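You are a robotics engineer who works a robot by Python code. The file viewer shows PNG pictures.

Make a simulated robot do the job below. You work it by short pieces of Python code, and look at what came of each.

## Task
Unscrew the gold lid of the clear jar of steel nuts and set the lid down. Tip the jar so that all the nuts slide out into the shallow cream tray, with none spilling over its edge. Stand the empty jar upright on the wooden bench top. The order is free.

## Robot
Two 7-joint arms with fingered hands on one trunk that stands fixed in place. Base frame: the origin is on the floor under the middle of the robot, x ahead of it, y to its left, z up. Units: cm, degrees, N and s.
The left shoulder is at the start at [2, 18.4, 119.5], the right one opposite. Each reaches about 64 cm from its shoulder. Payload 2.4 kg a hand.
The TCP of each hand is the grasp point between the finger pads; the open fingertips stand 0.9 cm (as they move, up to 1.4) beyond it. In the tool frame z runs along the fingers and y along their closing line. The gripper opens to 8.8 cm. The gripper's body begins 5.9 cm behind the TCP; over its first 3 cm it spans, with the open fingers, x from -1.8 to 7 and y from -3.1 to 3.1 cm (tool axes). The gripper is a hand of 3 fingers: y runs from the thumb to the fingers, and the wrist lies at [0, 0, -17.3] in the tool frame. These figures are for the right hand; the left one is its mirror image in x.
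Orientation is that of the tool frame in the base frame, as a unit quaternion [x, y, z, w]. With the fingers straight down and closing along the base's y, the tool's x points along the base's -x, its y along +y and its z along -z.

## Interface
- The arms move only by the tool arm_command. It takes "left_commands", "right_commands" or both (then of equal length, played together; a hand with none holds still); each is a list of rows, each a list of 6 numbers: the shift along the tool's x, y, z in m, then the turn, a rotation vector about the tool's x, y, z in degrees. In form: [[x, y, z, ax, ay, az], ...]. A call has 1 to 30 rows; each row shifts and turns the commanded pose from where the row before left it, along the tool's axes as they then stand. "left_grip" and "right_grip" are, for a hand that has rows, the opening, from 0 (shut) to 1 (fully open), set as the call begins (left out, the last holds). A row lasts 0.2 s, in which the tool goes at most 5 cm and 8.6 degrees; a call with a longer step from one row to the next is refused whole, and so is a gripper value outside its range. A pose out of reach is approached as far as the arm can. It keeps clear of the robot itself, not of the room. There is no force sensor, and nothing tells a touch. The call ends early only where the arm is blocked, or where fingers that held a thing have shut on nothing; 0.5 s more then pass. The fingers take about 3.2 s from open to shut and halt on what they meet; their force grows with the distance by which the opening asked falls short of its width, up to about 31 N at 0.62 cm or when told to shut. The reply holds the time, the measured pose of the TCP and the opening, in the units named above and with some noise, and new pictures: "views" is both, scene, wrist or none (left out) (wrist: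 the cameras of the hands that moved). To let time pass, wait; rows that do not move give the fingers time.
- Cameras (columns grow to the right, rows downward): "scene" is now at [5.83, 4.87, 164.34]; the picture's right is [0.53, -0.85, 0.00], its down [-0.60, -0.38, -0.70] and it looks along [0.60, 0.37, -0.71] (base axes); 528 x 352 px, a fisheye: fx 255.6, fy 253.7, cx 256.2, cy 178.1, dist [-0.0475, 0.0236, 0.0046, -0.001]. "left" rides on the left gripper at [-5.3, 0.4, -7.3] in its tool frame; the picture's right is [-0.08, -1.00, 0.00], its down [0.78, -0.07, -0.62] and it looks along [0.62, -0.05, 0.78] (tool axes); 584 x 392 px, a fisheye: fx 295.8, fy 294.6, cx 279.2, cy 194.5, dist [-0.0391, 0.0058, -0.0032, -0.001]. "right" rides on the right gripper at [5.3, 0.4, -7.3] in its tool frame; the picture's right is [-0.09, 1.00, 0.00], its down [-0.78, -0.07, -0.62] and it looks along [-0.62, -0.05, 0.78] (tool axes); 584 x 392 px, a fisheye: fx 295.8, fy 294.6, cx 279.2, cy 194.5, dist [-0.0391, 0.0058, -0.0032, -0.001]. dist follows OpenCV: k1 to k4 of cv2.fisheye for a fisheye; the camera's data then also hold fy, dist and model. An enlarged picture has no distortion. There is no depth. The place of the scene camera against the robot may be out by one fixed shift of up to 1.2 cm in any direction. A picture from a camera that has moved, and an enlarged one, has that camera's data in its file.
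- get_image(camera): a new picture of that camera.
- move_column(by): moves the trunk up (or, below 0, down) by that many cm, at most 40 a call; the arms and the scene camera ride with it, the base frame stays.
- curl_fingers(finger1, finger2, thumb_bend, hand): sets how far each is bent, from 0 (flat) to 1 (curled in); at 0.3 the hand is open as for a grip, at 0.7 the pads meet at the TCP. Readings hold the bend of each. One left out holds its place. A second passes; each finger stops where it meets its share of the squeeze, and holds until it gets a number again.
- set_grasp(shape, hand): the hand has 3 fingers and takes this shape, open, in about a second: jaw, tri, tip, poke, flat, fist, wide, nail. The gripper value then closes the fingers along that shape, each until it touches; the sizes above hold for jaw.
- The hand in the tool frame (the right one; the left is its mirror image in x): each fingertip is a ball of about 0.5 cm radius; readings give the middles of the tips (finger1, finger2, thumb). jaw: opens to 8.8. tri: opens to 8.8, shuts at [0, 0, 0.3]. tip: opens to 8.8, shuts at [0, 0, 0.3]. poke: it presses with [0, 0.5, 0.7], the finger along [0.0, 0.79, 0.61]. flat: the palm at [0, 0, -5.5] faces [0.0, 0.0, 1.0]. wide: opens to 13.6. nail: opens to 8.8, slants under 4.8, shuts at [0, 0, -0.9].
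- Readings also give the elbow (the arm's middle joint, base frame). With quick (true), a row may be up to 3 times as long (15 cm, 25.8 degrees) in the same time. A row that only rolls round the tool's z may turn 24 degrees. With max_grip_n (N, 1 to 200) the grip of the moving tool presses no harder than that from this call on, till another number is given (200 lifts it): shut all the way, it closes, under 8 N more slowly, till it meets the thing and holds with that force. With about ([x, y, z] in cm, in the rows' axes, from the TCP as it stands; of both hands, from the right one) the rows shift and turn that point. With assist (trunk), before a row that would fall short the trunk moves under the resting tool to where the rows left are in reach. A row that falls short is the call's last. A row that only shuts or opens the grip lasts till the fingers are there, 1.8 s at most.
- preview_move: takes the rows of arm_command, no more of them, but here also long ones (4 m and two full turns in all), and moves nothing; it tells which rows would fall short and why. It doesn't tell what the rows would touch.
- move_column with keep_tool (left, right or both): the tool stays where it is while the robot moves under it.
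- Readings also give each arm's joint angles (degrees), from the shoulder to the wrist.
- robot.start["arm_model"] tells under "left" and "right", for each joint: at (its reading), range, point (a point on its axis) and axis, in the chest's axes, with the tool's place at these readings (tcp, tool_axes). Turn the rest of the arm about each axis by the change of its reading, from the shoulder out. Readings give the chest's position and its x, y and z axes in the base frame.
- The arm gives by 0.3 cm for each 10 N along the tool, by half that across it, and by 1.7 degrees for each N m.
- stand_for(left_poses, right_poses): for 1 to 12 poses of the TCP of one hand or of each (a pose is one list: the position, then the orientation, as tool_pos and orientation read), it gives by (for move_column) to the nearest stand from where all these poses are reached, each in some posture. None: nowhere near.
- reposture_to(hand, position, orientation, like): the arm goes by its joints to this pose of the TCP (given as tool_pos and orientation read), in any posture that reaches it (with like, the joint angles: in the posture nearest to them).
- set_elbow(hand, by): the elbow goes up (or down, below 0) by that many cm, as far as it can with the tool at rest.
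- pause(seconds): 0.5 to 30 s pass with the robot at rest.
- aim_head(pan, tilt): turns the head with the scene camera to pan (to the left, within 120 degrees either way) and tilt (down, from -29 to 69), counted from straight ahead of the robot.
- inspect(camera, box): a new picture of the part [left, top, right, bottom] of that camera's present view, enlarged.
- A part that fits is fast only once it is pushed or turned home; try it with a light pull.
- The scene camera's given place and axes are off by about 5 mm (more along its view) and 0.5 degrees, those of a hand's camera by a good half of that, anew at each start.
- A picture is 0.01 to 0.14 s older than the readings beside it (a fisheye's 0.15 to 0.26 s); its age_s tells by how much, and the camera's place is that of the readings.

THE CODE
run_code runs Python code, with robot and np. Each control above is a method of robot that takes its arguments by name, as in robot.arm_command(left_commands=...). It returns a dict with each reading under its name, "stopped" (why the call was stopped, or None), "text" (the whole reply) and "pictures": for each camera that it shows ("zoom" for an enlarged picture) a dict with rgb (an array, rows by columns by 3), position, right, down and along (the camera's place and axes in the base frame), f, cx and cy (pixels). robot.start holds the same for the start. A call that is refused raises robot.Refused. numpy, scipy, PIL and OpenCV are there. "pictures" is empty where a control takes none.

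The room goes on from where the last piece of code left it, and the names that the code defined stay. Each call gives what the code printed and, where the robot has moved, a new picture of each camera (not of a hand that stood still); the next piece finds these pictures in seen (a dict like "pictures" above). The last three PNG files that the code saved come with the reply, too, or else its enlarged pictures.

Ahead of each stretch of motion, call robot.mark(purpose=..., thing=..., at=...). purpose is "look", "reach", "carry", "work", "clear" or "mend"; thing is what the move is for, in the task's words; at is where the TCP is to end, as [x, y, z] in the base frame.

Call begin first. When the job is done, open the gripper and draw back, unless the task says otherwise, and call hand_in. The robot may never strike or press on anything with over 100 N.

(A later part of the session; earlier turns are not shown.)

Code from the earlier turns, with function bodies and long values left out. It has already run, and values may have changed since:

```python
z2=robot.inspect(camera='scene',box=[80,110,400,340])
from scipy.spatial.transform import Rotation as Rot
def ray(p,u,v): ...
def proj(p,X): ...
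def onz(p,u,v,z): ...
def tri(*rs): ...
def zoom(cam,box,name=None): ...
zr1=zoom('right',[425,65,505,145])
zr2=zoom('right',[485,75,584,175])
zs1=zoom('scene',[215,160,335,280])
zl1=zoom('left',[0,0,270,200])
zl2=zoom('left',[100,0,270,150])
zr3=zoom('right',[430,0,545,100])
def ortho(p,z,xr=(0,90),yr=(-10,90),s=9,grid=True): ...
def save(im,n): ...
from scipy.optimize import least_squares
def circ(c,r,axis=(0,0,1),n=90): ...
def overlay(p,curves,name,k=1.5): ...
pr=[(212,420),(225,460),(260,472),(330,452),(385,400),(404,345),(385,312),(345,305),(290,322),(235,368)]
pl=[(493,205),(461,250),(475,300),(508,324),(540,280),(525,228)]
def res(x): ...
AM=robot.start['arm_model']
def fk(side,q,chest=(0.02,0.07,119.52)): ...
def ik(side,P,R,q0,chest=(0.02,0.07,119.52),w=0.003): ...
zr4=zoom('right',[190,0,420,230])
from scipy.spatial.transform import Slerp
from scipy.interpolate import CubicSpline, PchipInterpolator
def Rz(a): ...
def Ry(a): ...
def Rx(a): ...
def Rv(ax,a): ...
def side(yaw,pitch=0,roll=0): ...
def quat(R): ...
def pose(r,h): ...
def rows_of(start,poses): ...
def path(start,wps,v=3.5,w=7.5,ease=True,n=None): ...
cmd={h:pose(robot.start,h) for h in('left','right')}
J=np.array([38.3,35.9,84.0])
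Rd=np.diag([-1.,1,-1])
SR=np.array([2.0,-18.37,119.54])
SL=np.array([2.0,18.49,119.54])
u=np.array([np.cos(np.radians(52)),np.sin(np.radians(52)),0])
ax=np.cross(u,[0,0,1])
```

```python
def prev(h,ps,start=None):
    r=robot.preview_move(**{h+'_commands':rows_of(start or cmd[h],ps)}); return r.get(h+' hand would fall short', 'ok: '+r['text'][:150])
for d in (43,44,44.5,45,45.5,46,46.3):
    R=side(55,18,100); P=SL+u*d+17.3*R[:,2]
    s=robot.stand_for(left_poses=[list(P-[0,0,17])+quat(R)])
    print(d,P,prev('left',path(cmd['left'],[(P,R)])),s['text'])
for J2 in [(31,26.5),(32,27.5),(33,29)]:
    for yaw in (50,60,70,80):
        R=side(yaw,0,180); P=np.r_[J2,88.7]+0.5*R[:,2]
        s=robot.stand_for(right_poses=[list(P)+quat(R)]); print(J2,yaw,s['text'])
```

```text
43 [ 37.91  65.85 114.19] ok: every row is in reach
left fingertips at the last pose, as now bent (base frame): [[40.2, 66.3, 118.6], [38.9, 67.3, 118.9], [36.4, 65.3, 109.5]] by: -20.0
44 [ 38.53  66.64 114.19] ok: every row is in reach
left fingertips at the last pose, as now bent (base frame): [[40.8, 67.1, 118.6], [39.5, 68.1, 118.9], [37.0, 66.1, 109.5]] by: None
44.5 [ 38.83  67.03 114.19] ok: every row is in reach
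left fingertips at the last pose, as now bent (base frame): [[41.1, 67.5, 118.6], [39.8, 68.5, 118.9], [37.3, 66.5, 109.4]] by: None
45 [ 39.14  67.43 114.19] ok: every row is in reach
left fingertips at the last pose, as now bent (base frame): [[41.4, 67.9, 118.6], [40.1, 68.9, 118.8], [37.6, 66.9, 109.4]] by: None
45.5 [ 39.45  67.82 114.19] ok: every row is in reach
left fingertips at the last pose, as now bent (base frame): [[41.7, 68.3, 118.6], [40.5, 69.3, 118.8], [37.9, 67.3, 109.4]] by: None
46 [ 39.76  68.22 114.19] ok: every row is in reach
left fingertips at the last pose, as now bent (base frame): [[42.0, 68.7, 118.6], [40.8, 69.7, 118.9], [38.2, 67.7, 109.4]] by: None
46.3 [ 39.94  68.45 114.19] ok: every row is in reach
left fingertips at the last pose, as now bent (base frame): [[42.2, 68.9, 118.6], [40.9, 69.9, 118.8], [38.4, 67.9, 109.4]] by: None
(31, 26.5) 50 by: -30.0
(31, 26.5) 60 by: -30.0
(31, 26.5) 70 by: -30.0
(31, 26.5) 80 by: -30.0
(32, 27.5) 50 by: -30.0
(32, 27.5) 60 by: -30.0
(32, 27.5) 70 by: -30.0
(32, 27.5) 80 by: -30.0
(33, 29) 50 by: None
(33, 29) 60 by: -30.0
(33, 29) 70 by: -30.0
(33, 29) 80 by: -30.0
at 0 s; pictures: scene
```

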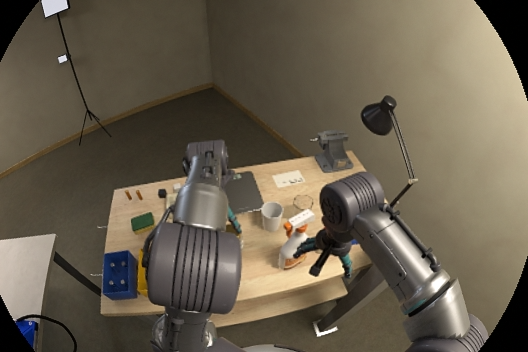

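```python
def top(yaw): return Rz(yaw)@Rd
def track(h,ps,q0,zs,verbose=False):
    q=np.array(q0,float); ch=(0.02,0.07,zs); worst=0; out=[]
    for P,R in ps:
        q,e=ik(h,P,R,q,ch); worst=max(worst,e); el=fk(h,q,ch)[2][3]; out.append((q,el,e))
        if verbose: print(P,q.round(0),el.round(0),round(e,2))
    return q,el,round(worst,2)
qL=robot.start['left_joint angles']; qR=robot.start['right_joint angles']
q=np.array(qL);q[3]=144;pts=fk('left',q)[2];print('min',np.linalg.norm(pts[5]-pts[1]))
J2=np.array([31.5,26.8,84])
for dz in (0,6,9,12,16,20):
    for yaw in (60,72):
        R=side(yaw,0,180); P=J2+[0,0,4.7+dz]+0.5*R[:,2]
        psr=path(cmd['right'],[(P-8*R[:,2]+[0,0,1.5],R),(P,R)],n=25)
        psl=path(cmd['left'],[(J2+[0,0,10.6+dz],top(-30))],n=25)
        r=robot.preview_move(right_commands=rows_of(cmd['right'],psr),left_commands=rows_of(cmd['left'],psl))
        print(dz,yaw,track('right',psr,qR,119.52),[ (k,v) for k,v in r.items() if 'short' in k])
```

```text
min 19.28044832222269
0 60 (array([  35.17,  -23.  ,   90.16,   33.85,   61.42,  -25.24, -109.11]), array([ 14.1 ,  -6.61, 102.39]), np.float64(2.5)) [('right hand would fall short', "row 24, 25 (row 24: the arm would meet the robot's body; short by 1.9 cm and 0.0 degrees; the last pose is in reach with the trunk moved by -10.0 cm; with assist the robot looks for a place from which the rows are in reach)")]
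0 72 (array([ 38.68, -23.  ,  90.17,  29.1 ,  29.63, -26.35, -76.29]), array([ 15.13,  -6.61, 103.17]), np.float64(2.7)) [('right hand would fall short', "row 24, 25 (row 24: the arm would meet the robot's body; short by 2.5 cm and 0.0 degrees; the last pose is in reach with the trunk moved by -15.0 cm; with assist the robot looks for a place from which the rows are in reach)")]
6 60 (array([ 40.43, -22.5 ,  89.76,  43.15, -98.9 ,  22.83,  54.35]), array([ 15.68,  -6.79, 103.48]), np.float64(0.02)) [('right hand would fall short', "row 25 (row 25: the arm would meet the robot's body; short by 0.4 cm and 0.0 degrees; the last pose is in reach with the trunk moved by -5.0 cm; with assist the robot looks for a place from which the rows are in reach)")]
6 72 (array([ 39.24, -23.  , 103.15,  36.6 ,   8.54, -20.01, -64.81]), array([ 15.76,  -6.67, 103.65]), np.float64(0.05)) [('right hand would fall short', "row 25 (row 25: the arm would meet the robot's body; short by 1.1 cm and 0.0 degrees; the last pose is in reach with the trunk moved by -5.0 cm; with assist the robot looks for a place from which the rows are in reach)")]
9 60 (array([ 37.33, -19.05, 100.44,  55.82, -82.67,  15.23,  27.09]), array([ 15.58,  -8.12, 102.53]), np.float64(0.01)) []
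9 72 (array([ 37.21, -19.21, 109.87,  50.8 , -17.26, -10.29, -44.3 ]), array([ 15.88,  -8.17, 102.74]), np.float64(0.0)) []
12 60 (array([ 43.19, -16.55,  96.62,  64.71, -55.46,  19.69,   6.89]), array([ 17.41,  -9.06, 103.58]), np.float64(0.0)) []
12 72 (array([ 41.69, -15.94, 105.87,  60.47, -18.27,  -2.32, -36.04]), array([ 17.37,  -9.37, 103.37]), np.float64(0.0)) []
16 60 (array([ 55.74, -14.77,  89.01,  73.41, -37.21,  29.09,   3.71]), array([ 20.54,  -9.74, 106.87]), np.float64(0.0)) []
16 72 (array([ 50.15, -13.15, 100.75,  69.63, -16.4 ,   6.49, -27.03]), array([ 19.75, -10.42, 105.37]), np.float64(0.0)) []
20 60 (array([ 67.09, -14.36,  85.73,  79.56, -25.42,  35.29,   4.07]), array([ 22.67,  -9.91, 110.6 ]), np.float64(0.0)) []
20 72 (array([ 59.86, -11.65,  96.93,  75.99, -12.05,  13.31, -20.35]), array([ 21.96, -10.99, 108.33]), np.float64(0.0)) []
at 0 s; pictures: scene
```

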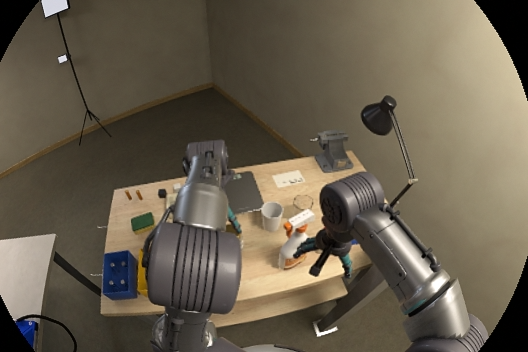

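```python
def sub(start,wps,ns):
    out=[];s=start
    for w,n in zip(wps,ns):
        out+=path(s,[w],n=n,ease=False); s=w
    return out
for dz in (6,11):
  for yaw in (10,20,30,40):
    D=np.array([0,0,dz]); R=side(yaw); G=J2+[0,0,4.8]+0.5*R[:,2]+D
    wps=[(J+[0,0,10.6]+D,top(0)),(J2+[0,0,10.6]+D,top(40)),(np.array([42,38,85.2])+D,top(30)),(np.array([40,37,99])+D,side(30,70)),(G-4*R[:,2]+[0,0,12],side(yaw,30)),(G-4.5*R[:,2]+[0,0,3],side(yaw,8)),(G,R)]
    ps=sub(cmd['left'],wps,[3,3,3,3,6,6,4])
    print(dz,yaw,prev('left',ps),track('left',ps,qL,119.52))
```

```text
6 10 row 17, 18, 19, 20, 21, 22, 23, 24, 25, 26, 27, 28 (row 17: joint 4 at its end (1 is at the shoulder); short by 2.5 cm and 7.0 degrees; another posture of the arm reaches the last pose; with assist the robot looks for a place from which the rows are in reach) (array([ 73.3 ,  52.61,  31.45, 117.32, -45.93, 104.01,  50.8 ]), array([ 16.32,  36.66, 112.92]), np.float64(5.87))
6 20 row 17, 18, 19, 20, 21, 22, 23, 24, 25, 26, 27, 28 (row 17: joint 4 at its end (1 is at the shoulder); short by 2.6 cm and 7.0 degrees; another posture of the arm reaches the last pose; with assist the robot looks for a place from which the rows are in reach) (array([ 81.34, -14.55, -16.89, 117.44,  38.32, 110.44, 123.42]), array([ 24.7 ,  13.21, 113.55]), np.float64(6.02))
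6 30 row 17, 18, 19, 20, 21, 22, 23, 24, 25, 26, 27, 28 (row 17: joint 4 at its end (1 is at the shoulder); short by 2.3 cm and 6.0 degrees; another posture of the arm reaches the last pose; with assist the robot looks for a place from which the rows are in reach) (array([ 85.64,  -7.25,  -4.89, 115.84,  40.66, 111.01, 112.58]), array([ 25.49,  15.69, 115.14]), np.float64(4.5))
6 40 row 17, 18, 19, 20, 21, 22, 23, 24, 25 (row 17: joint 4 at its end (1 is at the shoulder); short by 1.4 cm and 3.0 degrees; another posture of the arm reaches the last pose; with assist the robot looks for a place from which the rows are in reach) (array([ 86.69, -18.96,  -8.35, 112.6 ,  59.34,  97.07, 115.81]), array([ 24.56,  11.07, 115.65]), np.float64(2.45))
11 10 row 17, 18, 19, 20, 21, 22, 23, 24, 25, 26, 27, 28 (row 17: joint 1, 4 at its end (1 is at the shoulder); short by 2.3 cm and 6.0 degrees; another posture of the arm reaches the last pose; with assist the robot looks for a place from which the rows are in reach) (array([ 87.44,  59.07,  25.36, 130.08, -45.72, 101.8 ,  44.72]), array([ 15.14,  38.43, 116.59]), np.float64(6.89))
11 20 row 17, 18, 19, 20, 21, 22, 23, 24, 25, 26, 27, 28 (row 17: joint 1, 4 at its end (1 is at the shoulder); short by 2.4 cm and 6.0 degrees; another posture of the arm reaches the last pose; with assist the robot looks for a place from which the rows are in reach) (array([ 92.28, -16.28, -16.64, 130.21,  36.62, 111.29, 126.05]), array([ 25.25,  12.5 , 117.96]), np.float64(7.11))
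11 30 row 17, 18, 19, 20, 21, 22, 23, 24, 25, 26, 27, 28 (row 17: joint 1, 4 at its end (1 is at the shoulder); short by 2.1 cm and 5.0 degrees; another posture of the arm reaches the last pose; with assist the robot looks for a place from which the rows are in reach) (array([ 96.01, -17.37,  -9.94, 128.48,  46.93, 104.44, 121.6 ]), array([ 25.11,  11.78, 119.39]), np.float64(5.22))
11 40 row 17, 18, 19, 20, 21, 22, 23, 24, 25, 26, 27, 28 (row 17: joint 4 at its end (1 is at the shoulder); short by 1.2 cm and 3.0 degrees; another posture of the arm reaches the last pose; with assist the robot looks for a place from which the rows are in reach) (array([ 98.92, -20.08,  -5.77, 125.  ,  58.49,  96.49, 117.13]), array([ 24.69,  10.52, 120.47]), np.float64(3.04))
at 0 s; pictures: scene
```

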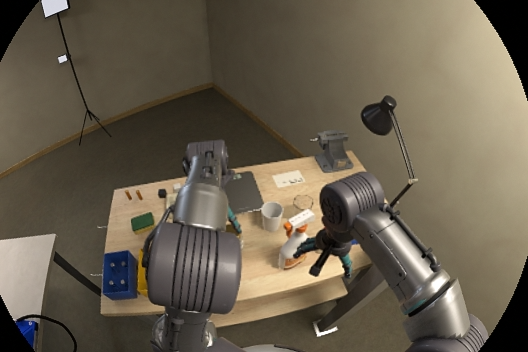

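```python
for dz in (-8,-4,0,4):
  for yaw in (15,30,45):
    D=np.array([0,0,dz]); R=side(yaw); G=J2+[0,0,4.8]+0.5*R[:,2]+D
    wps=[(J+[0,0,10.6+11],top(0)),(J2+[0,0,10.6+11],top(40)),(np.array([42,38,85.2+11]),top(30)),(np.array([40,37,99])+D,side(30,70)),(G-4*R[:,2]+[0,0,10],side(yaw,10)),(G-4.5*R[:,2]+[0,0,3],side(yaw,3)),(G,R)]
    ps=sub(cmd['left'],wps,[3,3,3,3,6,6,4])
    print(dz,yaw,prev('left',ps))
rng=np.random.default_rng(0); lo,hi=np.array(AM['left']['range']).T
for zs in (108.5,120):
  for yaw in (20,45):
    R=side(yaw); G=J2+[0,0,4.8]+0.5*R[:,2]; sol=[]
    for i in range(60):
        q,e=ik('left',G,R,rng.uniform(lo,hi),(0.02,0.07,zs),w=0.0005)
        if e<0.05: sol.append(np.r_[fk('left',q,(0.02,0.07,zs))[2][3],q])
    sol=np.array(sol); sol=sol[np.argsort(sol[:,0])]
    print(zs,yaw); print(sol[::max(1,len(sol)//10)].round(0))
```

```text
-8 15 ok: every row is in reach
left fingertips at the last pose, as now bent (base frame): [[30.9, 31.7, 81.6], [30.9, 31.7, 80.0], [33.5, 22.2, 80.8]]
-8 30 ok: every row is in reach
left fingertips at the last pose, as now bent (base frame): [[29.6, 31.5, 81.6], [29.6, 31.5, 80.0], [34.6, 22.9, 80.8]]
-8 45 ok: every row is in reach
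left fingertips at the last pose, as now bent (base frame): [[28.5, 30.8, 81.6], [28.5, 30.8, 80.0], [35.5, 23.8, 80.8]]
-4 15 ok: every row is in reach
left fingertips at the last pose, as now bent (base frame): [[30.9, 31.7, 85.6], [30.9, 31.7, 84.0], [33.5, 22.2, 84.8]]
-4 30 ok: every row is in reach
left fingertips at the last pose, as now bent (base frame): [[29.6, 31.5, 85.6], [29.6, 31.5, 84.0], [34.6, 22.9, 84.8]]
-4 45 ok: every row is in reach
left fingertips at the last pose, as now bent (base frame): [[28.5, 30.8, 85.6], [28.5, 30.8, 84.0], [35.5, 23.8, 84.8]]
0 15 ok: every row is in reach
left fingertips at the last pose, as now bent (base frame): [[30.9, 31.7, 89.6], [30.9, 31.7, 88.0], [33.5, 22.2, 88.8]]
0 30 ok: every row is in reach
left fingertips at the last pose, as now bent (base frame): [[29.6, 31.5, 89.6], [29.6, 31.5, 88.0], [34.6, 22.9, 88.8]]
0 45 ok: every row is in reach
left fingertips at the last pose, as now bent (base frame): [[28.5, 30.8, 89.6], [28.5, 30.8, 88.0], [35.5, 23.8, 88.8]]
4 15 row 16, 17, 18, 19, 20, 21, 22 (row 16: joint 4 at its end (1 is at the shoulder); short by 0.6 cm and 2.0 degrees; another posture of the arm reaches the last pose; with assist the robot looks for a place from which the rows are in reach)
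4 30 row 17, 18, 19, 20, 21, 22 (row 17: joint 4 at its end (1 is at the shoulder); short by 2.8 cm and 10.0 degrees; another posture of the arm reaches the last pose; with assist the robot looks for a place from which the rows are in reach)
4 45 ok: every row is in reach
left fingertips at the last pose, as now bent (base frame): [[28.5, 30.8, 93.6], [28.5, 30.8, 92.0], [35.5, 23.8, 92.8]]
108.5 20
[[  -4.   31.   89.  155.  147.  -12.  130.  -62.   50.   -8.]
 [  -4.   31.   89.  155.  147.  -12.  130.  -62.   50.   -8.]
 [   1.   37.   93.  -13.   54.  147.  130.  -59.   70.    6.]
 [   3.   38.   95.   -5.   59.  137.  130.  122.  -77. -170.]
 [   7.   39.   98.   22.   67.  104.  130.  -53.   89.   19.]
 [  10.   39.  100.   47.   67.   76.  130.  -48.   97.   25.]
 [  12.   39.  101.   57.   65.   64.  130.  -46.  101.   29.]
 [  15.   38.  103.   77.   58.   40.  130.  -39.  110.   38.]
 [  18.   36.  105.   86.   50.   28.  130.  148. -115. -133.]
 [  24.   10.  106.   90.  -23.  -21.  130.   42.  107.  132.]
 [  26.   15.  108.   94.  -10.  -13.  130. -148. -115.  -60.]
 [  26.   15.  108.   94.  -10.  -13.  130. -148. -115.  -60.]]
108.5 45
[[   3.   29.   87.   -4.   30.  147.  123.  -67.   88.  -11.]
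 [   3.   29.   87.   -4.   30.  147.  123.  113.  -88.  169.]
 [   3.   29.   87.   -4.   30.  147.  123.  113.  -88.  169.]
 [  10.   35.   92.   23.   48.  112.  123.  -50.  113.    5.]
 [  11.   35.   93.   27.   49.  108.  123.  -48.  115.    7.]
 [  11.   35.   93.   27.   49.  108.  123.  -48.  115.    7.]
 [  11.   35.   93.   27.   49.  108.  123.  -48.  115.    7.]
 [  24.    9.  110.  100.  -23.   -5.  123.   65.   91.  115.]
 [  24.    9.  110.  100.  -23.   -5.  123. -115.  -91.  -65.]
 [  24.    9.  110.  100.  -23.   -5.  123. -115.  -91.  -65.]
 [  26.   18.  110.   99.   -0.    9.  123. -129. -112.  -78.]
 [  26.   19.  110.   99.    4.   11.  123. -132. -115.  -81.]
 [  26.   19.  110.   99.    4.   11.  123.   48.  115.   99.]
 [  26.   19.  110.   99.    4.   11.  123.   48.  115.   99.]]
120 20
[[  -1.   30.   99.  164.  147.  -29.   98.  -86.   55.   28.]
 [  -1.   30.   99.  164.  147.  -29.   98.   94.  -55. -152.]
 [  -1.   31.  100.  -14.   35.  147.   98.  -84.   58.   28.]
 [   1.   32.  100.  170.  140.  -40.   98.  -80.   63.   29.]
 [   6.   35.  103.   11.   50.  108.   98.  114.  -82. -145.]
 [   9.   35.  104.   24.   51.   90.   98.  121.  -89. -141.]
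 [  14.   34.  106.   45.   47.   60.   98.  -46.  102.   48.]
 [  19.   31.  108.   61.   36.   34.   98.  -28.  112.   62.]
 [  20.   30.  109.   65.   31.   26.   98.  161. -115. -111.]
 [  21.   10.  108.   62.  -23.  -31.   98. -129.  -98.  -53.]
 [  23.   16.  109.   69.   -8.  -14.   98.   34.  109.  115.]
 [  24.   20.  110.   70.    4.   -3.   98. -161. -115.  -78.]
 [  24.   20.  110.   70.    3.   -3.   98.   19.  115.  102.]]
120 45
[[   5.   29.   98.    3.   30.  130.   91.  112.  -91. -161.]
 [   8.   30.  100.   14.   35.  112.   91.  -56.  101.   25.]
 [  10.   31.  101.   21.   37.  102.   91.  -49.  106.   29.]
 [  12.   31.  102.   29.   38.   90.   91.  -41.  111.   34.]
 [  14.   31.  103.   37.   37.   79.   91.  -33.  115.   40.]
 [  14.   31.  103.   37.   37.   79.   91.  -33.  115.   40.]
 [  14.   31.  103.   37.   37.   79.   91.  -33.  115.   40.]
 [  14.   31.  103.   37.   37.   79.   91.  147. -115. -140.]
 [  22.   10.  110.   71.  -23.  -17.   91. -110.  -88.  -69.]
 [  22.   10.  110.   71.  -23.  -17.   91.   70.   88.  111.]
 [  22.   10.  110.   71.  -23.  -17.   91.   70.   88.  111.]
 [  24.   21.  110.   70.    9.   18.   91.   33.  115.   89.]
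 [  24.   21.  110.   70.    9.   18.   91.   33.  115.   89.]
 [  24.   20.  110.   71.    6.   15.   91. -143. -113.  -88.]]
at 0 s; pictures: scene
```

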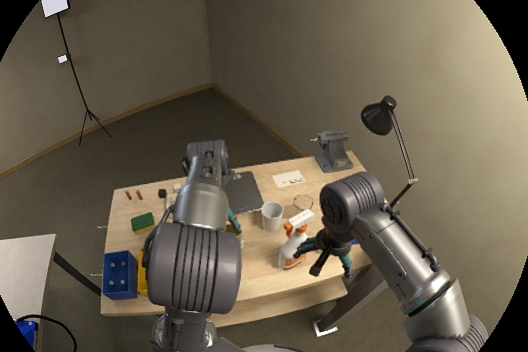

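```python
D=np.array([0,0,10.5])
for y0 in (-200,-215,-230):
  for turn in (300,330):
    p0=cmd['left'][0]; p1=J+[0,0,17]+D; p2=J2+[0,0,10.6]+D
    wps=[((p0+p1)/2,top(y0/2)),(p1,top(y0)),(J+[0,0,10.6]+D,top(y0)),(p2,top(y0)),(p2,top(y0+turn/2)),(p2,top(y0+turn))]
    ps=sub(cmd['left'],wps,[4,4,2,2,6,6])
    print(y0,turn,prev('left',ps)[:200],track('left',ps[:12],qL,119.52))
```

```text
-200 300 ok: every row is in reach
left fingertips at the last pose, as now bent (base frame): [[26.4, 26.8, 104.9], [26.7, 25.2, 104.9], [36.3, 27.7, 104.9]] (array([150.43,  29.28,   2.56, 109.72, -38.87, -45.4 , -93.56]), array([ 14.6 ,  30.08, 136.45]), np.float64(0.0))
-200 330 ok: every row is in reach
left fingertips at the last pose, as now bent (base frame): [[27.1, 24.3, 104.9], [28.2, 23.1, 104.9], [35.2, 30.0, 104.9]] (array([150.43,  29.28,   2.56, 109.72, -38.87, -45.4 , -93.56]), array([ 14.6 ,  30.08, 136.45]), np.float64(0.0))
-215 300 ok: every row is in reach
left fingertips at the last pose, as now bent (base frame): [[26.6, 28.0, 104.9], [26.5, 26.5, 104.9], [36.4, 26.4, 104.9]] (array([ 150.22,   32.  ,    4.81,  109.72,  -42.84,  -47.32, -105.49]), array([ 14.39,  30.98, 135.96]), np.float64(0.0))
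-215 330 ok: every row is in reach
left fingertips at the last pose, as now bent (base frame): [[26.6, 25.5, 104.9], [27.3, 24.0, 104.9], [35.9, 28.9, 104.9]] (array([ 150.22,   32.  ,    4.81,  109.72,  -42.84,  -47.32, -105.49]), array([ 14.39,  30.98, 135.96]), np.float64(0.0))
-230 300 ok: every row is in reach
left fingertips at the last pose, as now bent (base frame): [[27.1, 29.3, 104.9], [26.5, 27.8, 104.9], [36.1, 25.1, 104.9]] (array([ 149.88,   34.71,    7.12,  109.72,  -46.53,  -49.38, -117.7 ]), array([ 14.2 ,  31.84, 135.41]), np.float64(0.0))
-230 330 ok: every row is in reach
left fingertips at the last pose, as now bent (base frame): [[26.5, 26.8, 104.9], [26.7, 25.2, 104.9], [36.3, 27.7, 104.9]] (array([ 149.88,   34.71,    7.12,  109.72,  -46.53,  -49.38, -117.7 ]), array([ 14.2 ,  31.84, 135.41]), np.float64(0.0))
at 0 s; pictures: scene
```

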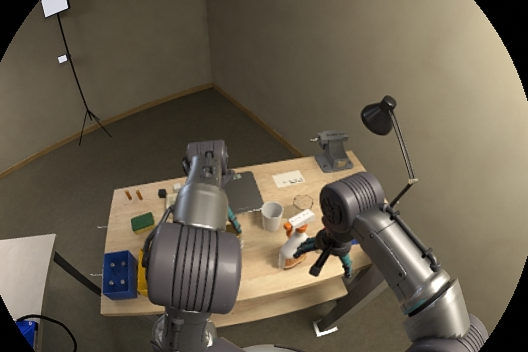

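```python
def show(r,hs=('left','right')):
    print('t',r['time_s'],'stopped',r['stopped'],'chest',r['chest position'])
    for h in hs:
        P,R=pose(r,h); e=np.degrees(Rot.from_matrix(cmd[h][1].T@R).as_rotvec())
        print(h,P,'err',P-cmd[h][0],e,'w',r[h+'_gripper_width'],'q',r[h+'_joint angles'],'el',r[h+'_elbow'],'tips',r[h+'_fingertips'])
last=None
def go(left=None,right=None,**kw):
    global last
    a={}
    for h,ps in(('left',left),('right',right)):
        if ps is not None: a[h+'_commands']=rows_of(cmd[h],ps)
    pv=robot.preview_move(**a)
    if any('short' in k for k in pv) and not kw.pop('force',False): raise RuntimeError(pv['text'])
    kw.pop('force',None)
    r=robot.arm_command(**a,**kw)
    for h,ps in(('left',left),('right',right)):
        if ps is not None: cmd[h]=(np.array(ps[-1][0]),ps[-1][1])
    last=r; show(r,[h[:-9] for h in a])
    if r['stopped']: print(r['text'])
    return r
robot.mark(purpose='reach',thing='gold lid of the jar',at=[38.3,35.9,94.6])
r=robot.move_column(by=-10.5)
dzt=r['chest position'][2]-119.52
for h in cmd: cmd[h]=(cmd[h][0]+[0,0,dzt],cmd[h][1])
show(r)
RR=side(63,0,180)
p0=cmd['left'][0]; p1=J+[0,0,16.5]
psl=path(cmd['left'],[((p0+p1)/2+[0,0,0.5],top(-112.5)),(p1,top(-225))],n=28)
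Pr=J2+[0,0,5.3]-10*RR[:,2]
psr=path(cmd['right'],[(Pr,RR)],n=28)
r=go(psl,psr)
```

```text
t 1.8 stopped None chest [-0.01, -0.1, 109.0]
left [ 27.68  28.8  109.27] err [-0.17 -0.01  0.1 ] [0. 0. 0.] w 8.8 q [164.5, -10.3, -35.8, 102.7, 18.2, -71.1, 50.7] el [10.54, 15.54, 131.35] tips [[-0.81, 4.9, 0.35], [0.8, 4.87, 0.23], [0.0, -4.96, 0.25]]
right [ 27.1    5.47 114.01] err [ 0.1  -0.04  0.17] [0. 0. 0.] w 8.83 q [152.9, -9.1, 56.8, 68.1, -17.8, -89.2, -34.4] el [14.1, -12.83, 129.0] tips [[0.83, 4.91, 0.37], [-0.74, 4.82, 0.37], [0.04, -5.0, 0.3]]
t 7.9 stopped None chest [-0.01, -0.1, 109.0]
left [ 38.12  36.03 100.61] err [-0.18  0.13  0.11] [ 0.15  0.06 -0.08] w 8.8 q [139.1, 39.4, 15.0, 68.4, -41.1, -75.0, -137.7] el [16.48, 32.91, 121.84] tips [[-0.81, 4.9, 0.35], [0.8, 4.87, 0.23], [0.0, -4.96, 0.25]]
right [26.9  17.81 89.28] err [-0.06 -0.08 -0.02] [ 0.47 -0.21  0.13] w 8.83 q [34.5, 9.2, 97.0, 101.3, -40.4, 23.0, -15.0] el [15.76, -19.56, 89.46] tips [[0.83, 4.91, 0.37], [-0.74, 4.82, 0.37], [0.04, -5.0, 0.3]]
at 8 s; pictures: scene, right, left
```

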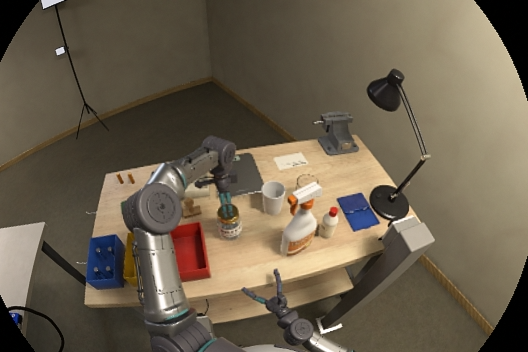

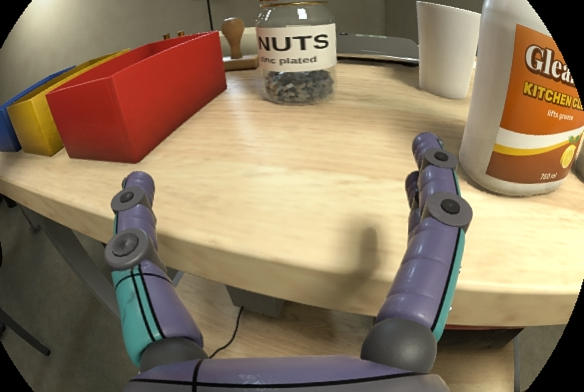

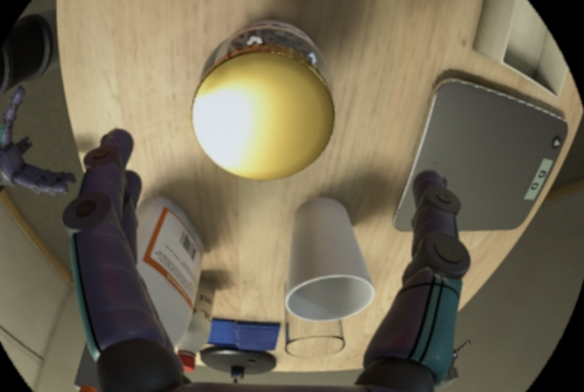

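```python
S1=dict(seen)
a1=zoom('left',[175,10,350,185]); a2=zoom('right',[240,0,360,110]); a3=zoom('scene',[190,165,275,250])
cs=[circ((38.3,35.9,95.3),3.05),circ((38.3,35.9,93.6),3.05),circ((38.3,35.9,84),3.65),circ((38.3,35.9,92),3.65)]
overlay(a1,cs,'a.png'); overlay(a2,cs,'b.png'); overlay(a3,cs,'c.png')
```

```text
2.62 times; it has an f, cx and cy of its own 775.7 350.5 608.7 (584, 584, 3)
3.74 times; it has an f, cx and cy of its own 1105.4 192.0 911.5 (584, 584, 3)
5.85 times; it has an f, cx and cy of its own 1494.0 412.0 79.1 (528, 528, 3)
at 8 s; pictures: a.png, b.png, c.png
```

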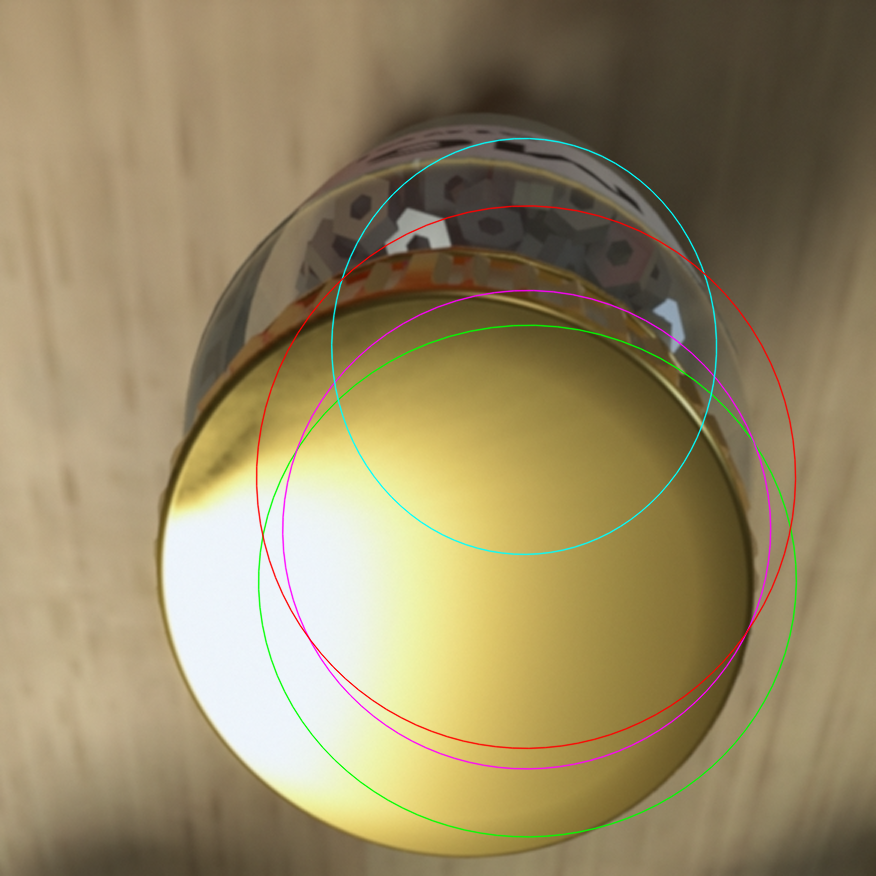

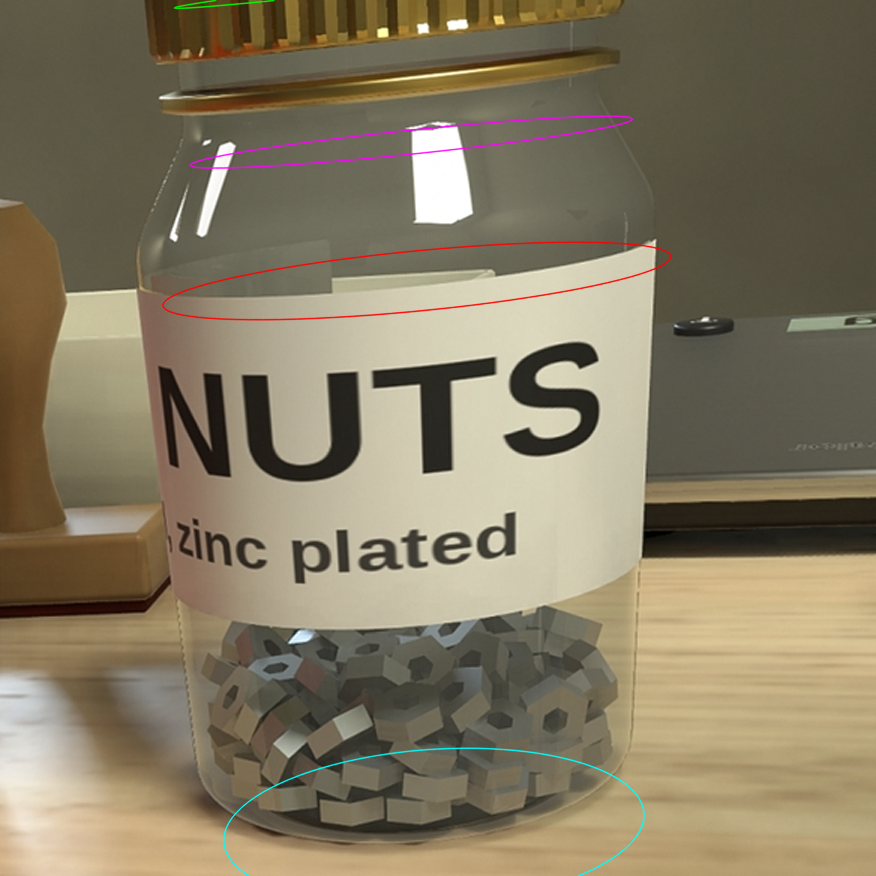

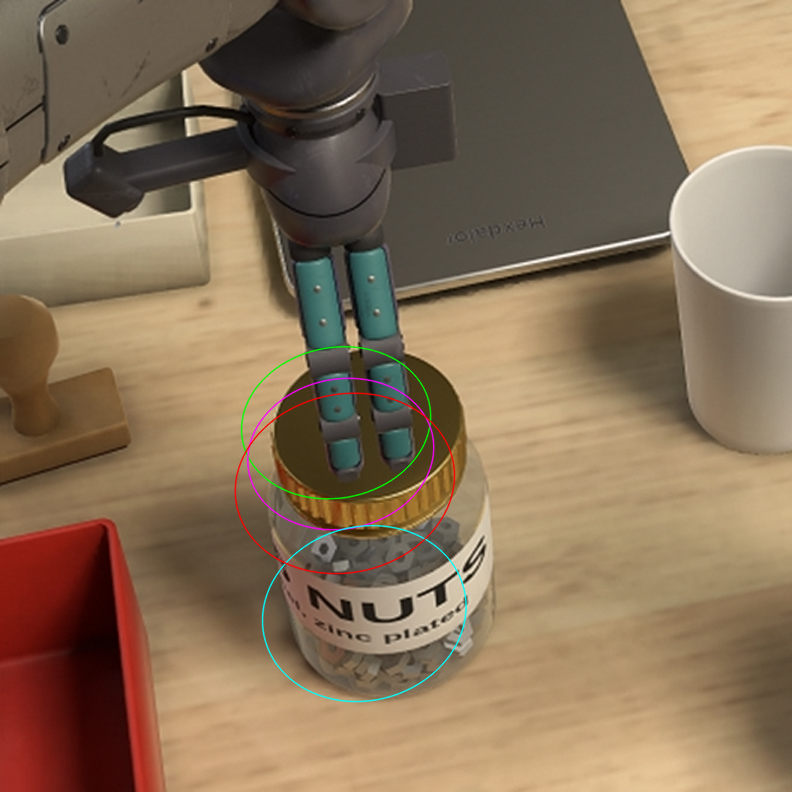

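```python
a4=zoom('right',[225,0,370,20])
overlay(a4,[np.array([pose(last,'left')[0]+pose(last,'left')[1]@np.array(t)+0.5*np.array([np.cos(a)*0.87,-np.cos(a)*0.5,np.sin(a)]) for a in np.linspace(0,6.3,30)]) for t in last['left_fingertips']],'a.png')
a5=zoom('left',[70,110,170,230]); a6=zoom('left',[390,150,480,280])
P,R=pose(last,'left')
def balls(p,P,R,tips,r=0.5):
    return [circ(P+R@np.array(t),r,axis=P+R@np.array(t)-p['position']) for t in tips]
overlay(a5,balls(a5,P,R,last['left_fingertips']),'b.png',1); overlay(a6,balls(a6,P,R,last['left_fingertips']),'c.png',1)
print(a1['position'],a5['position'],S1['left']['position'],P+R@[-5.3,0.4,-7.3],a4['position'])
```

```text
3.23 times; it has an f, cx and cy of its own 954.7 213.7 1017.1 (584, 584, 3)
3.74 times; it has an f, cx and cy of its own 1107.3 1016.1 414.6 (584, 584, 3)
3.56 times; it has an f, cx and cy of its own 1051.6 -370.7 195.4 (584, 584, 3)
[ 33.95  39.46 107.86] [ 33.95  39.46 107.86] [ 33.95  39.46 107.86] [ 34.07  39.48 107.9 ] [24.01 11.02 94.85]
at 8 s; pictures: a.png, b.png, c.png
```

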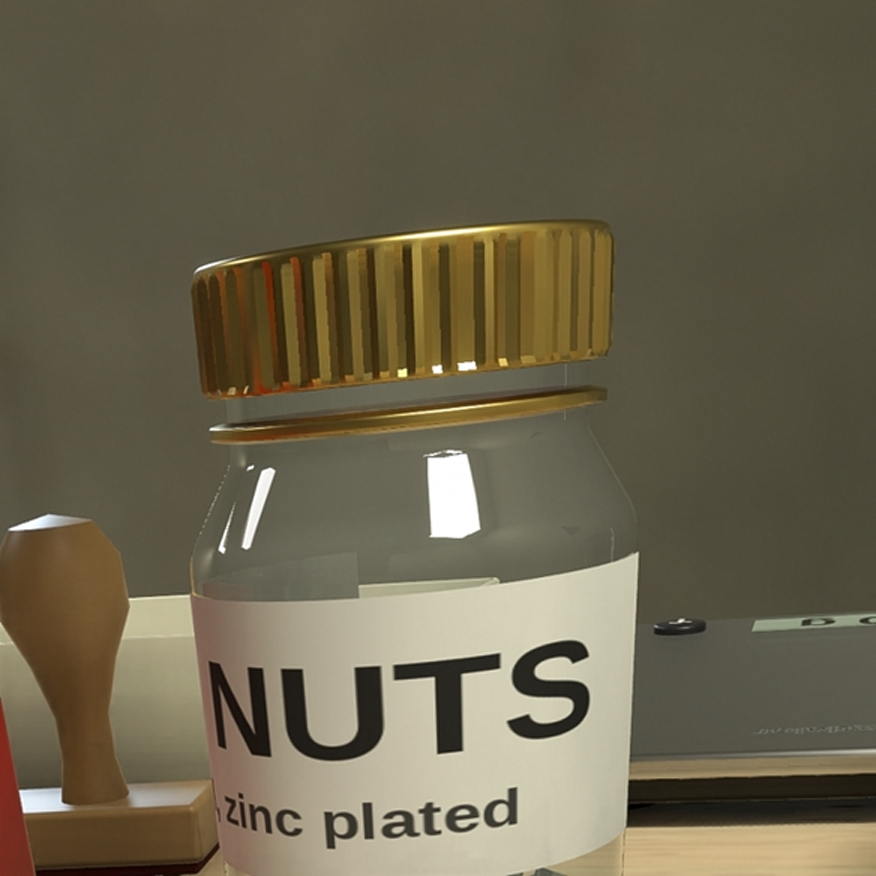

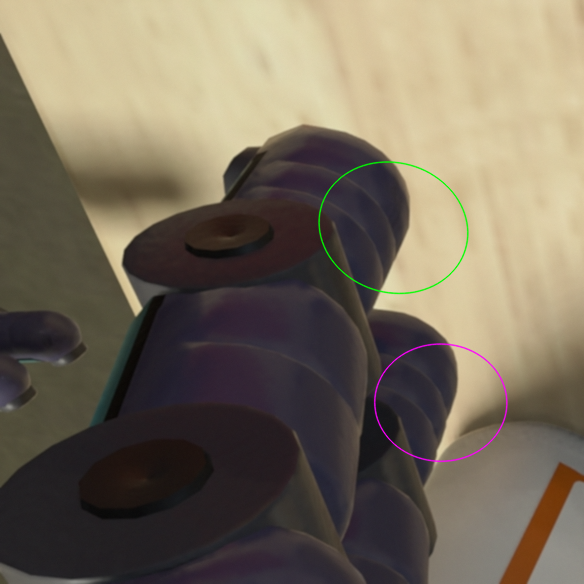

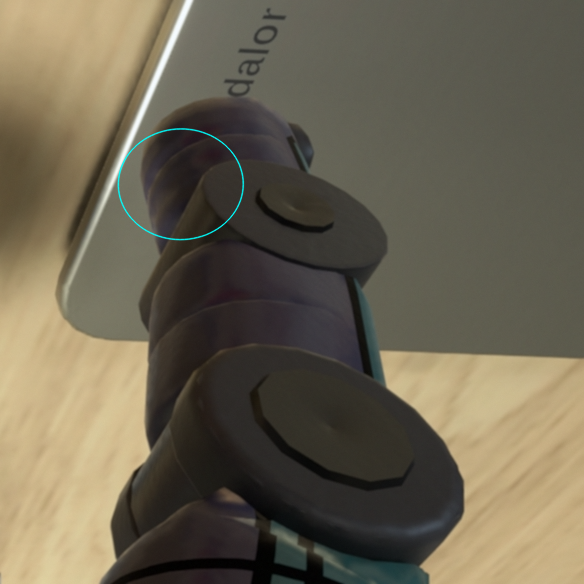

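```python
def corr(p,e):
    A=np.array([p['right'],p['down'],p['along']]).T; B=A@Rot.from_rotvec(np.radians(e[3:])).as_matrix()
    q=dict(p); q['position']=p['position']+A@e[:3]; q['right'],q['down'],q['along']=B.T; return q
CI={'left':0,'right':1,'scene':2}
k=1/1.5
pts={'A':[('left',zl2,268,116),('right',zr3,219,534),('scene',a3,107*k,523*k),('right',S1['right'],220,32)],
'B':[('left',zl2,150,303),('right',zr3,340,440)],'C':[('left',zl2,420,537),('right',zr3,297,278),('right',S1['right'],47,93)],
'D':[('left',zl2,549,415),('right',zr3,156,413)],'Db':[('left',zl2,555,380),('right',zr3,114,418),('right',S1['right'],138,162)],
'Ab':[('left',zl2,328,120),('right',zr3,173,521),('right',S1['right'],227,89)],
'Bin':[('left',zl2,222,283),('right',zr3,271,444)],
't2b':[('left',zl1,338,137),('right',zr1,409,453),('scene',a3,209*k,283*k),('left',S1['left'],474,48)],
't2':[('left',zl1,296,100),('right',zr1,484,493),('scene',a3,193*k,210*k),('left',S1['left'],502,62)],
't1':[('left',zl1,228,308),('right',zr2,416,453)]}
names=list(pts)
lidtop=[('left',a1,u*k,v*k) for u,v in[(159,565),(460,855),(753,585),(455,292),(243,765),(668,773)]]+[('right',zr1,u,v) for u,v in pr[::2]]+[('left',zl1,u,v) for u,v in pl]+[('scene',a3,u*k,v*k) for u,v in[(275,425),(370,499),(462,410),(300,478),(440,470)]]
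sil=[('right',a4,192*k,290*k,'l'),('right',a4,616*k,240*k,'l'),('right',a2,139*k,291*k,'b'),('right',a2,176*k,600*k,'b'),('right',a2,656*k,241*k,'b'),('right',a2,640*k,560*k,'b'),('right',zr1,115,404,'b'),('right',zr1,275,239,'b')]
PL1,RL1=cmd['left']; PL1=(PL1+pose(last,'left')[0])/2
def res(x):
    E=x[:18].reshape(3,6); cx,cy,zt,rl,rb,de,ep,zb=x[18:26]; X=x[26:].reshape(-1,3); r=[]
    r+=list(E[0]/[.2,.2,.25,.3,.3,.3])+list(E[1]/[.2,.2,.25,.3,.3,.3])+list(E[2]/[.8,.8,1,.5,.5,.5])+[(de-.3)/.2,ep/.2]
    for n,P in zip(names,X):
        for c,p,u,v in pts[n]:
            o,d=ray(corr(p,E[CI[c]]),u,v); r+=list(np.cross(P-o,d)/0.18)
        if n in('Db','Ab','t2b'): r.append((P[2]-zb)/0.15)
    for c,p,u,v in lidtop: r.append((np.linalg.norm(onz(corr(p,E[CI[c]]),u,v,zt-0.05)[:2]-[cx,cy])-(rl-0.07))/(0.08 if p is a1 else 0.15))
    for c,p,u,v,w in sil:
        o,d=ray(corr(p,E[CI[c]]),u,v); d2=d[:2]/np.linalg.norm(d[:2]); e=np.array([cx,cy])-o[:2]; r.append((abs(e[0]*d2[1]-e[1]*d2[0])-(rl if w=='l' else rb))/0.1)
    r.append((hitcyl(corr(a4,E[1]),410*k,233*k,(cx,cy),rl-0.1)[2]-zt)/0.08)
    r.append((hitcyl(corr(a2,E[1]),390*k,843*k,(cx,cy),rb-0.3)[2]-zb)/0.15)
    for p,u,v,t in[(a5,335,195,(-.8,4.9+de,.3+ep)),(a5,390,370,(.8,4.9+de,.3+ep)),(a6,215,160,(0,-4.97-de,.3+ep))]:
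        o,d=ray(corr(p,E[0]),u,v); r+=list(np.cross(PL1+RL1@np.array(t)-o,d)/0.15)
    return np.array(r)
def hitcyl(p,u,v,c,r):
    o,d=ray(p,u,v); e=o[:2]-c; A=d[:2]@d[:2];B=e@d[:2];C=e@e-r*r
    return o+d*(-B-np.sqrt(max(B*B-A*C,0)))/A
X0=np.array([tri(*[ray(p,u,v) for c,p,u,v in pts[n]])[0] for n in names])
s=least_squares(res,np.r_[np.zeros(18),38,35.5,96.5,3.1,3.65,.3,0,84.5,X0.ravel()],loss='soft_l1')
E=s.x[:18].reshape(3,6); print(E); print(s.x[18:26]); print(dict(zip(names,s.x[26:].reshape(-1,3)))); print(np.sqrt(np.mean(s.fun**2)),np.abs(s.fun).max())
print('sd',np.sqrt(np.diag(np.linalg.inv(s.jac.T@s.jac)))[18:26])
cx,cy,zt,rl,rb=s.x[18:23]; zb=s.x[25]
C=lambda p,c: corr(p,E[CI[c]])
for n,p,u,v,r_ in[('lid bottom',a4,410,380,rl),('ring',a4,410,420,rl-.1),('label top',a2,400,291,rb),('label bot',a2,400,627,rb)]: print(n,hitcyl(C(p,'right'),u*k,v*k,(cx,cy),r_))
cs=[circ((cx,cy,zt),rl),circ((cx,cy,zt-2),rl),circ((cx,cy,zb),rb),circ((cx,cy,92.5),rb)]
overlay(C(a1,'left'),cs,'a.png',1); overlay(C(zr1,'right'),cs,'b.png',1); overlay(C(a3,'scene'),cs,'c.png',1)
```

```text
[[ 0.05  0.13  0.5   0.04 -0.09  0.04]
 [-0.05  0.03 -0.16 -0.16  0.11  0.03]
 [-0.64  0.13 -0.4   0.2  -0.33  0.18]]
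[37.76 35.45 96.25  3.08  3.64  0.25  0.16 85.11]
{'A': array([32.38, 42.71, 91.83]), 'B': array([24.96, 49.91, 91.5 ]), 'C': array([14.35, 38.27, 92.18]), 'D': array([21.53, 31.24, 91.94]), 'Db': array([21.48, 31.32, 85.15]), 'Ab': array([32.27, 42.46, 85.08]), 'Bin': array([25.09, 49.09, 85.68]), 't2b': array([46.3 , 51.02, 85.11]), 't2': array([46.11, 50.83, 89.72]), 't1': array([34.05, 64.24, 89.23])}
0.349926177408493 1.9968613736848193
sd [0.06 0.06 0.13 0.03 0.05 0.12 0.18 0.16]
lid bottom [36.31 32.74 94.73]
ring [36.34 32.83 94.29]
label top [36.02 32.25 92.29]
label bot [35.88 32.34 88.33]
at 8 s; pictures: a.png, b.png, c.png
```

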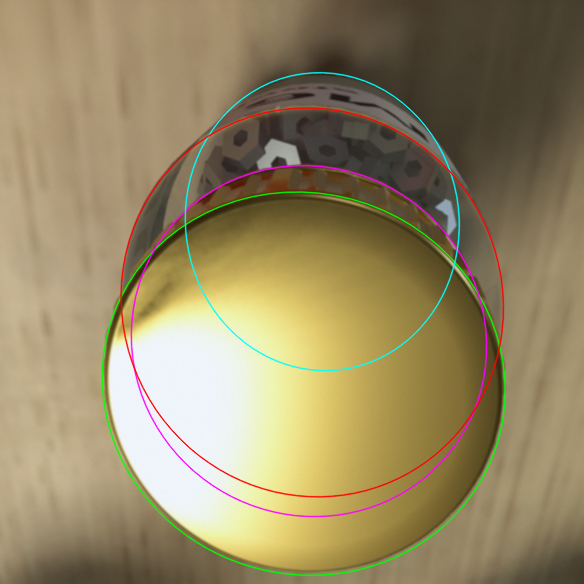

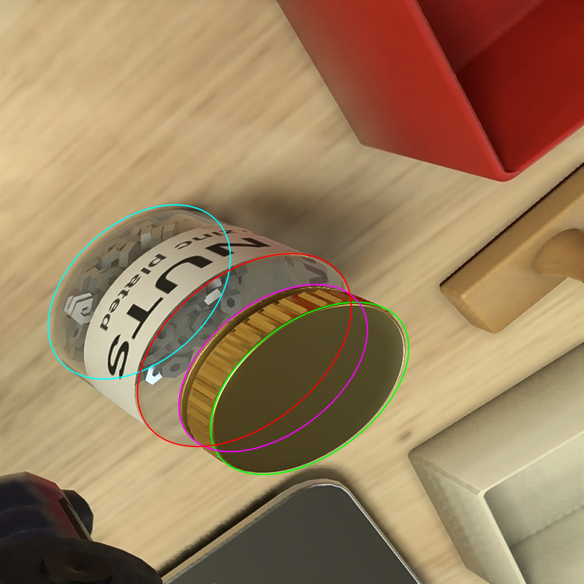

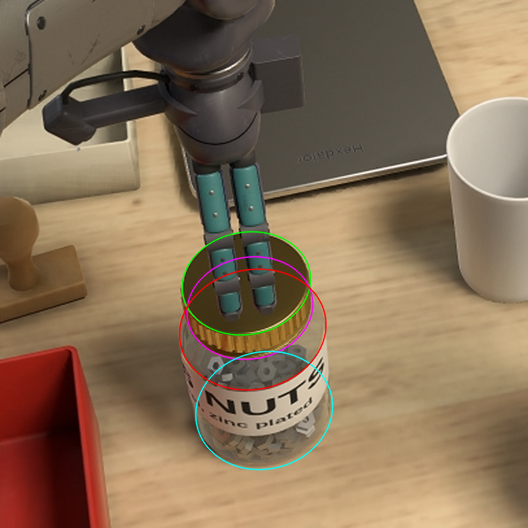

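```python
ZB=85.1; J=np.array([cx,cy,ZB])
a7=C(zoom('scene',[180,125,260,205]),'scene')
def boxc(P,R,lo,hi):
    c=[[lo[0],lo[1],lo[2]],[hi[0],lo[1],lo[2]],[hi[0],hi[1],lo[2]],[lo[0],hi[1],lo[2]],[lo[0],lo[1],lo[2]],[lo[0],lo[1],hi[2]],[hi[0],lo[1],hi[2]],[hi[0],lo[1],lo[2]],[hi[0],lo[1],hi[2]],[hi[0],hi[1],hi[2]],[hi[0],hi[1],lo[2]],[hi[0],hi[1],hi[2]],[lo[0],hi[1],hi[2]],[lo[0],hi[1],lo[2]],[lo[0],hi[1],hi[2]],[lo[0],lo[1],hi[2]]]
    return P+np.array(c)@R.T
overlay(a7,balls(a7,PL1,RL1,last['left_fingertips'])+[np.array([PL1,PL1+RL1@[0,0,-17.3]])],'a.png')
c3=C(a3,'scene')
for uv in [(295,36),(303,62),(304,104),(262,112),(44,112),(45,130),(80,144),(95,133)]:
    o,d=ray(c3,*uv); o=RL1.T@(o-PL1); d=RL1.T@d
    print(uv,[o+d*(y-o[1])/d[1] for y in(-1.2,1.2)])
a8=C(zoom('right',[100,0,500,10]),'right'); overlay(a8,balls(a8,PL1,RL1,last['left_fingertips']),'b.png')
a9=C(zoom('scene',[230,255,330,352]),'scene'); overlay(a9,balls(a9,*cmd['right'],last['right_fingertips']),'c.png',1)
for uv in [(420,122),(300,256)]: print('edge r',onz(C(zr4,'right'),*uv,ZB))
```

```text
6.24 times; it has an f, cx and cy of its own 1595.0 502.1 351.8 (528, 528, 3)
(295, 36) [array([ 3.62, -1.2 , -9.45]), array([  3.34,   1.2 , -11.73])]
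(303, 62) [array([ 3.87, -1.2 , -7.83]), array([  3.58,   1.2 , -10.19])]
(304, 104) [array([ 3.76, -1.2 , -5.21]), array([ 3.48,  1.2 , -7.71])]
(262, 112) [array([ 1.85, -1.2 , -5.15]), array([ 1.67,  1.2 , -7.66])]
(44, 112) [array([-7.36, -1.2 , -7.38]), array([-7.06,  1.2 , -9.77])]
(45, 130) [array([-7.51, -1.2 , -6.29]), array([-7.21,  1.2 , -8.74])]
(80, 144) [array([-6.21, -1.2 , -5.07]), array([-5.98,  1.2 , -7.58])]
(95, 133) [array([-5.48, -1.2 , -5.6 ]), array([-5.28,  1.2 , -8.08])]
0.91 times; it has an f, cx and cy of its own 269.0 241.3 542.8 (584, 584, 3)
3.71 times; it has an f, cx and cy of its own 948.0 149.3 -299.2 (528, 528, 3)
edge r [26.25 19.48 85.1 ]
edge r [34.27 11.38 85.1 ]
at 8 s; pictures: a.png, b.png, c.png
```

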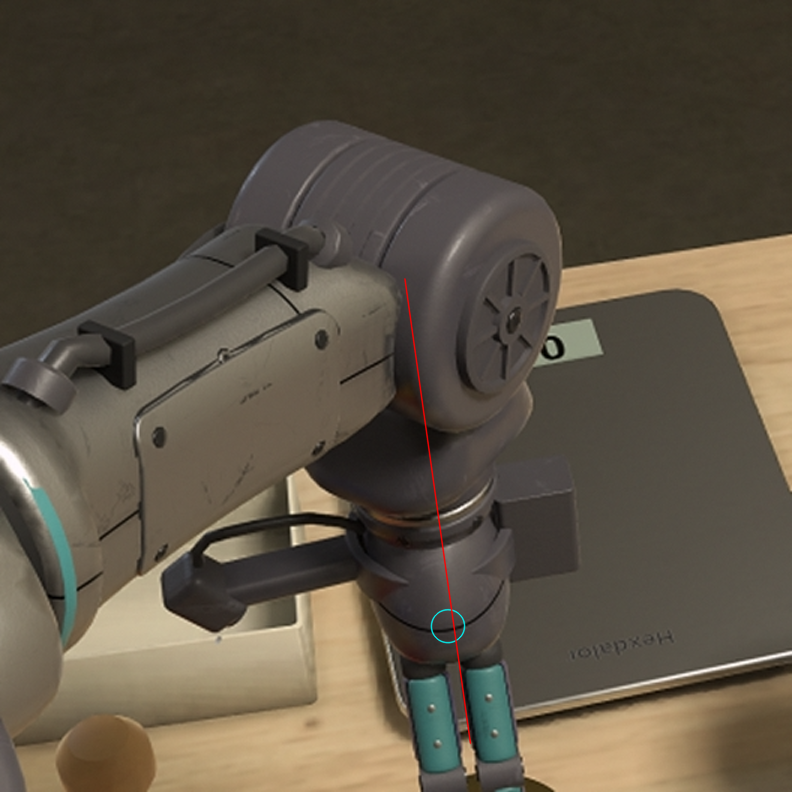

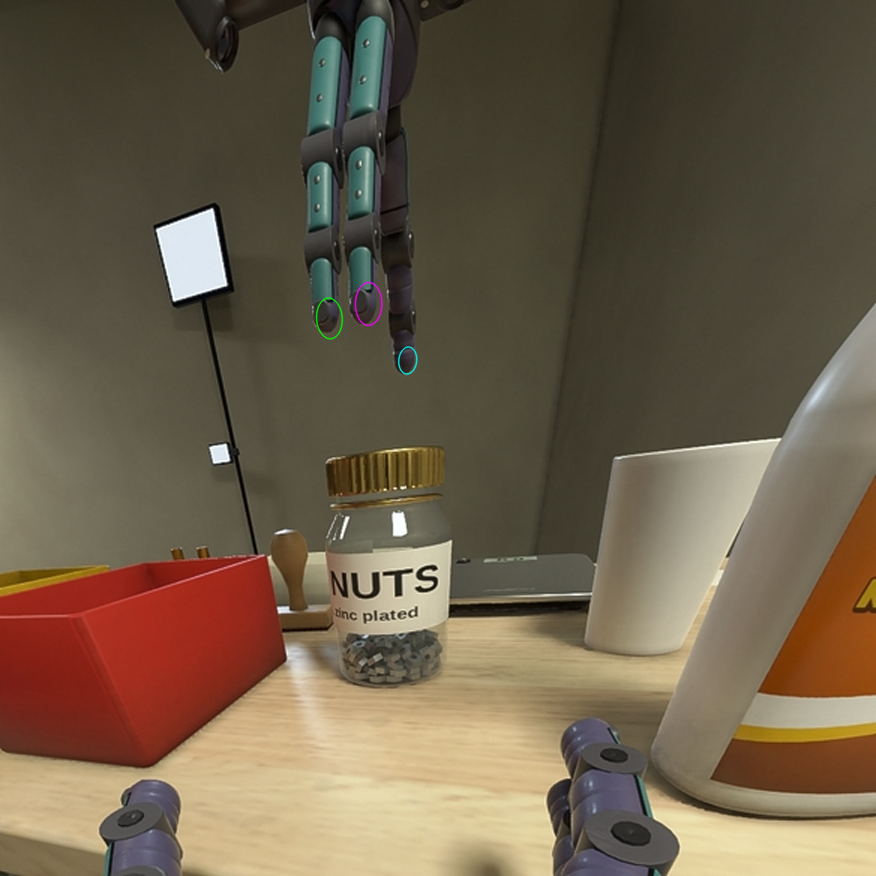

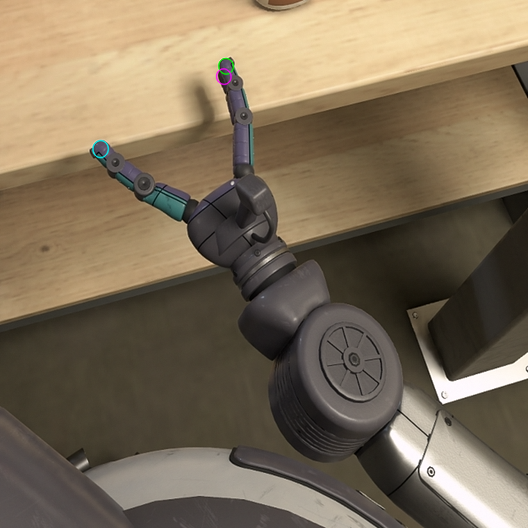

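```python
robot.mark(purpose='reach',thing='gold lid of the jar',at=[cx,cy,96.0])
r=go(left=path(cmd['left'],[(np.array([cx,cy,98.2]),top(-225)),(np.array([cx,cy,96.0]),top(-225))],v=1.5),left_grip=0.86)
r=go(left=[cmd['left']],left_grip=0.0)
print(r['left_bend'])
b1=C(zoom('right',[225,0,370,20]),'right'); overlay(b1,balls(b1,*cmd['left'],last['left_fingertips']),'a.png',1)
```

```text
t 9.4 stopped None chest [-0.01, -0.1, 108.99]
left [37.61 35.49 96.02] err [-0.15  0.04  0.02] [ 0.15  0.06 -0.23] w 7.47 q [136.1, 40.9, 13.5, 75.2, -43.0, -65.8, -134.6] el [16.73, 33.28, 120.35] tips [[-0.74, 4.32, 0.26], [0.83, 4.32, 0.36], [0.09, -4.28, 0.36]]
t 11.7 stopped None chest [0.01, -0.09, 108.99]
left [37.63 35.48 95.99] err [-0.13  0.03 -0.01] [ 0.15  0.06 -0.23] w 5.0 q [136.0, 40.9, 13.5, 75.1, -42.9, -65.9, -134.6] el [16.68, 33.67, 120.63] tips [[-0.8, 3.12, 0.34], [0.78, 3.12, 0.26], [0.03, -3.39, 0.19]]
[0.47, 0.47, 0.48]
3.23 times; it has an f, cx and cy of its own 954.7 213.7 1017.1 (584, 584, 3)
at 12 s; pictures: scene, right, left, a.png
```

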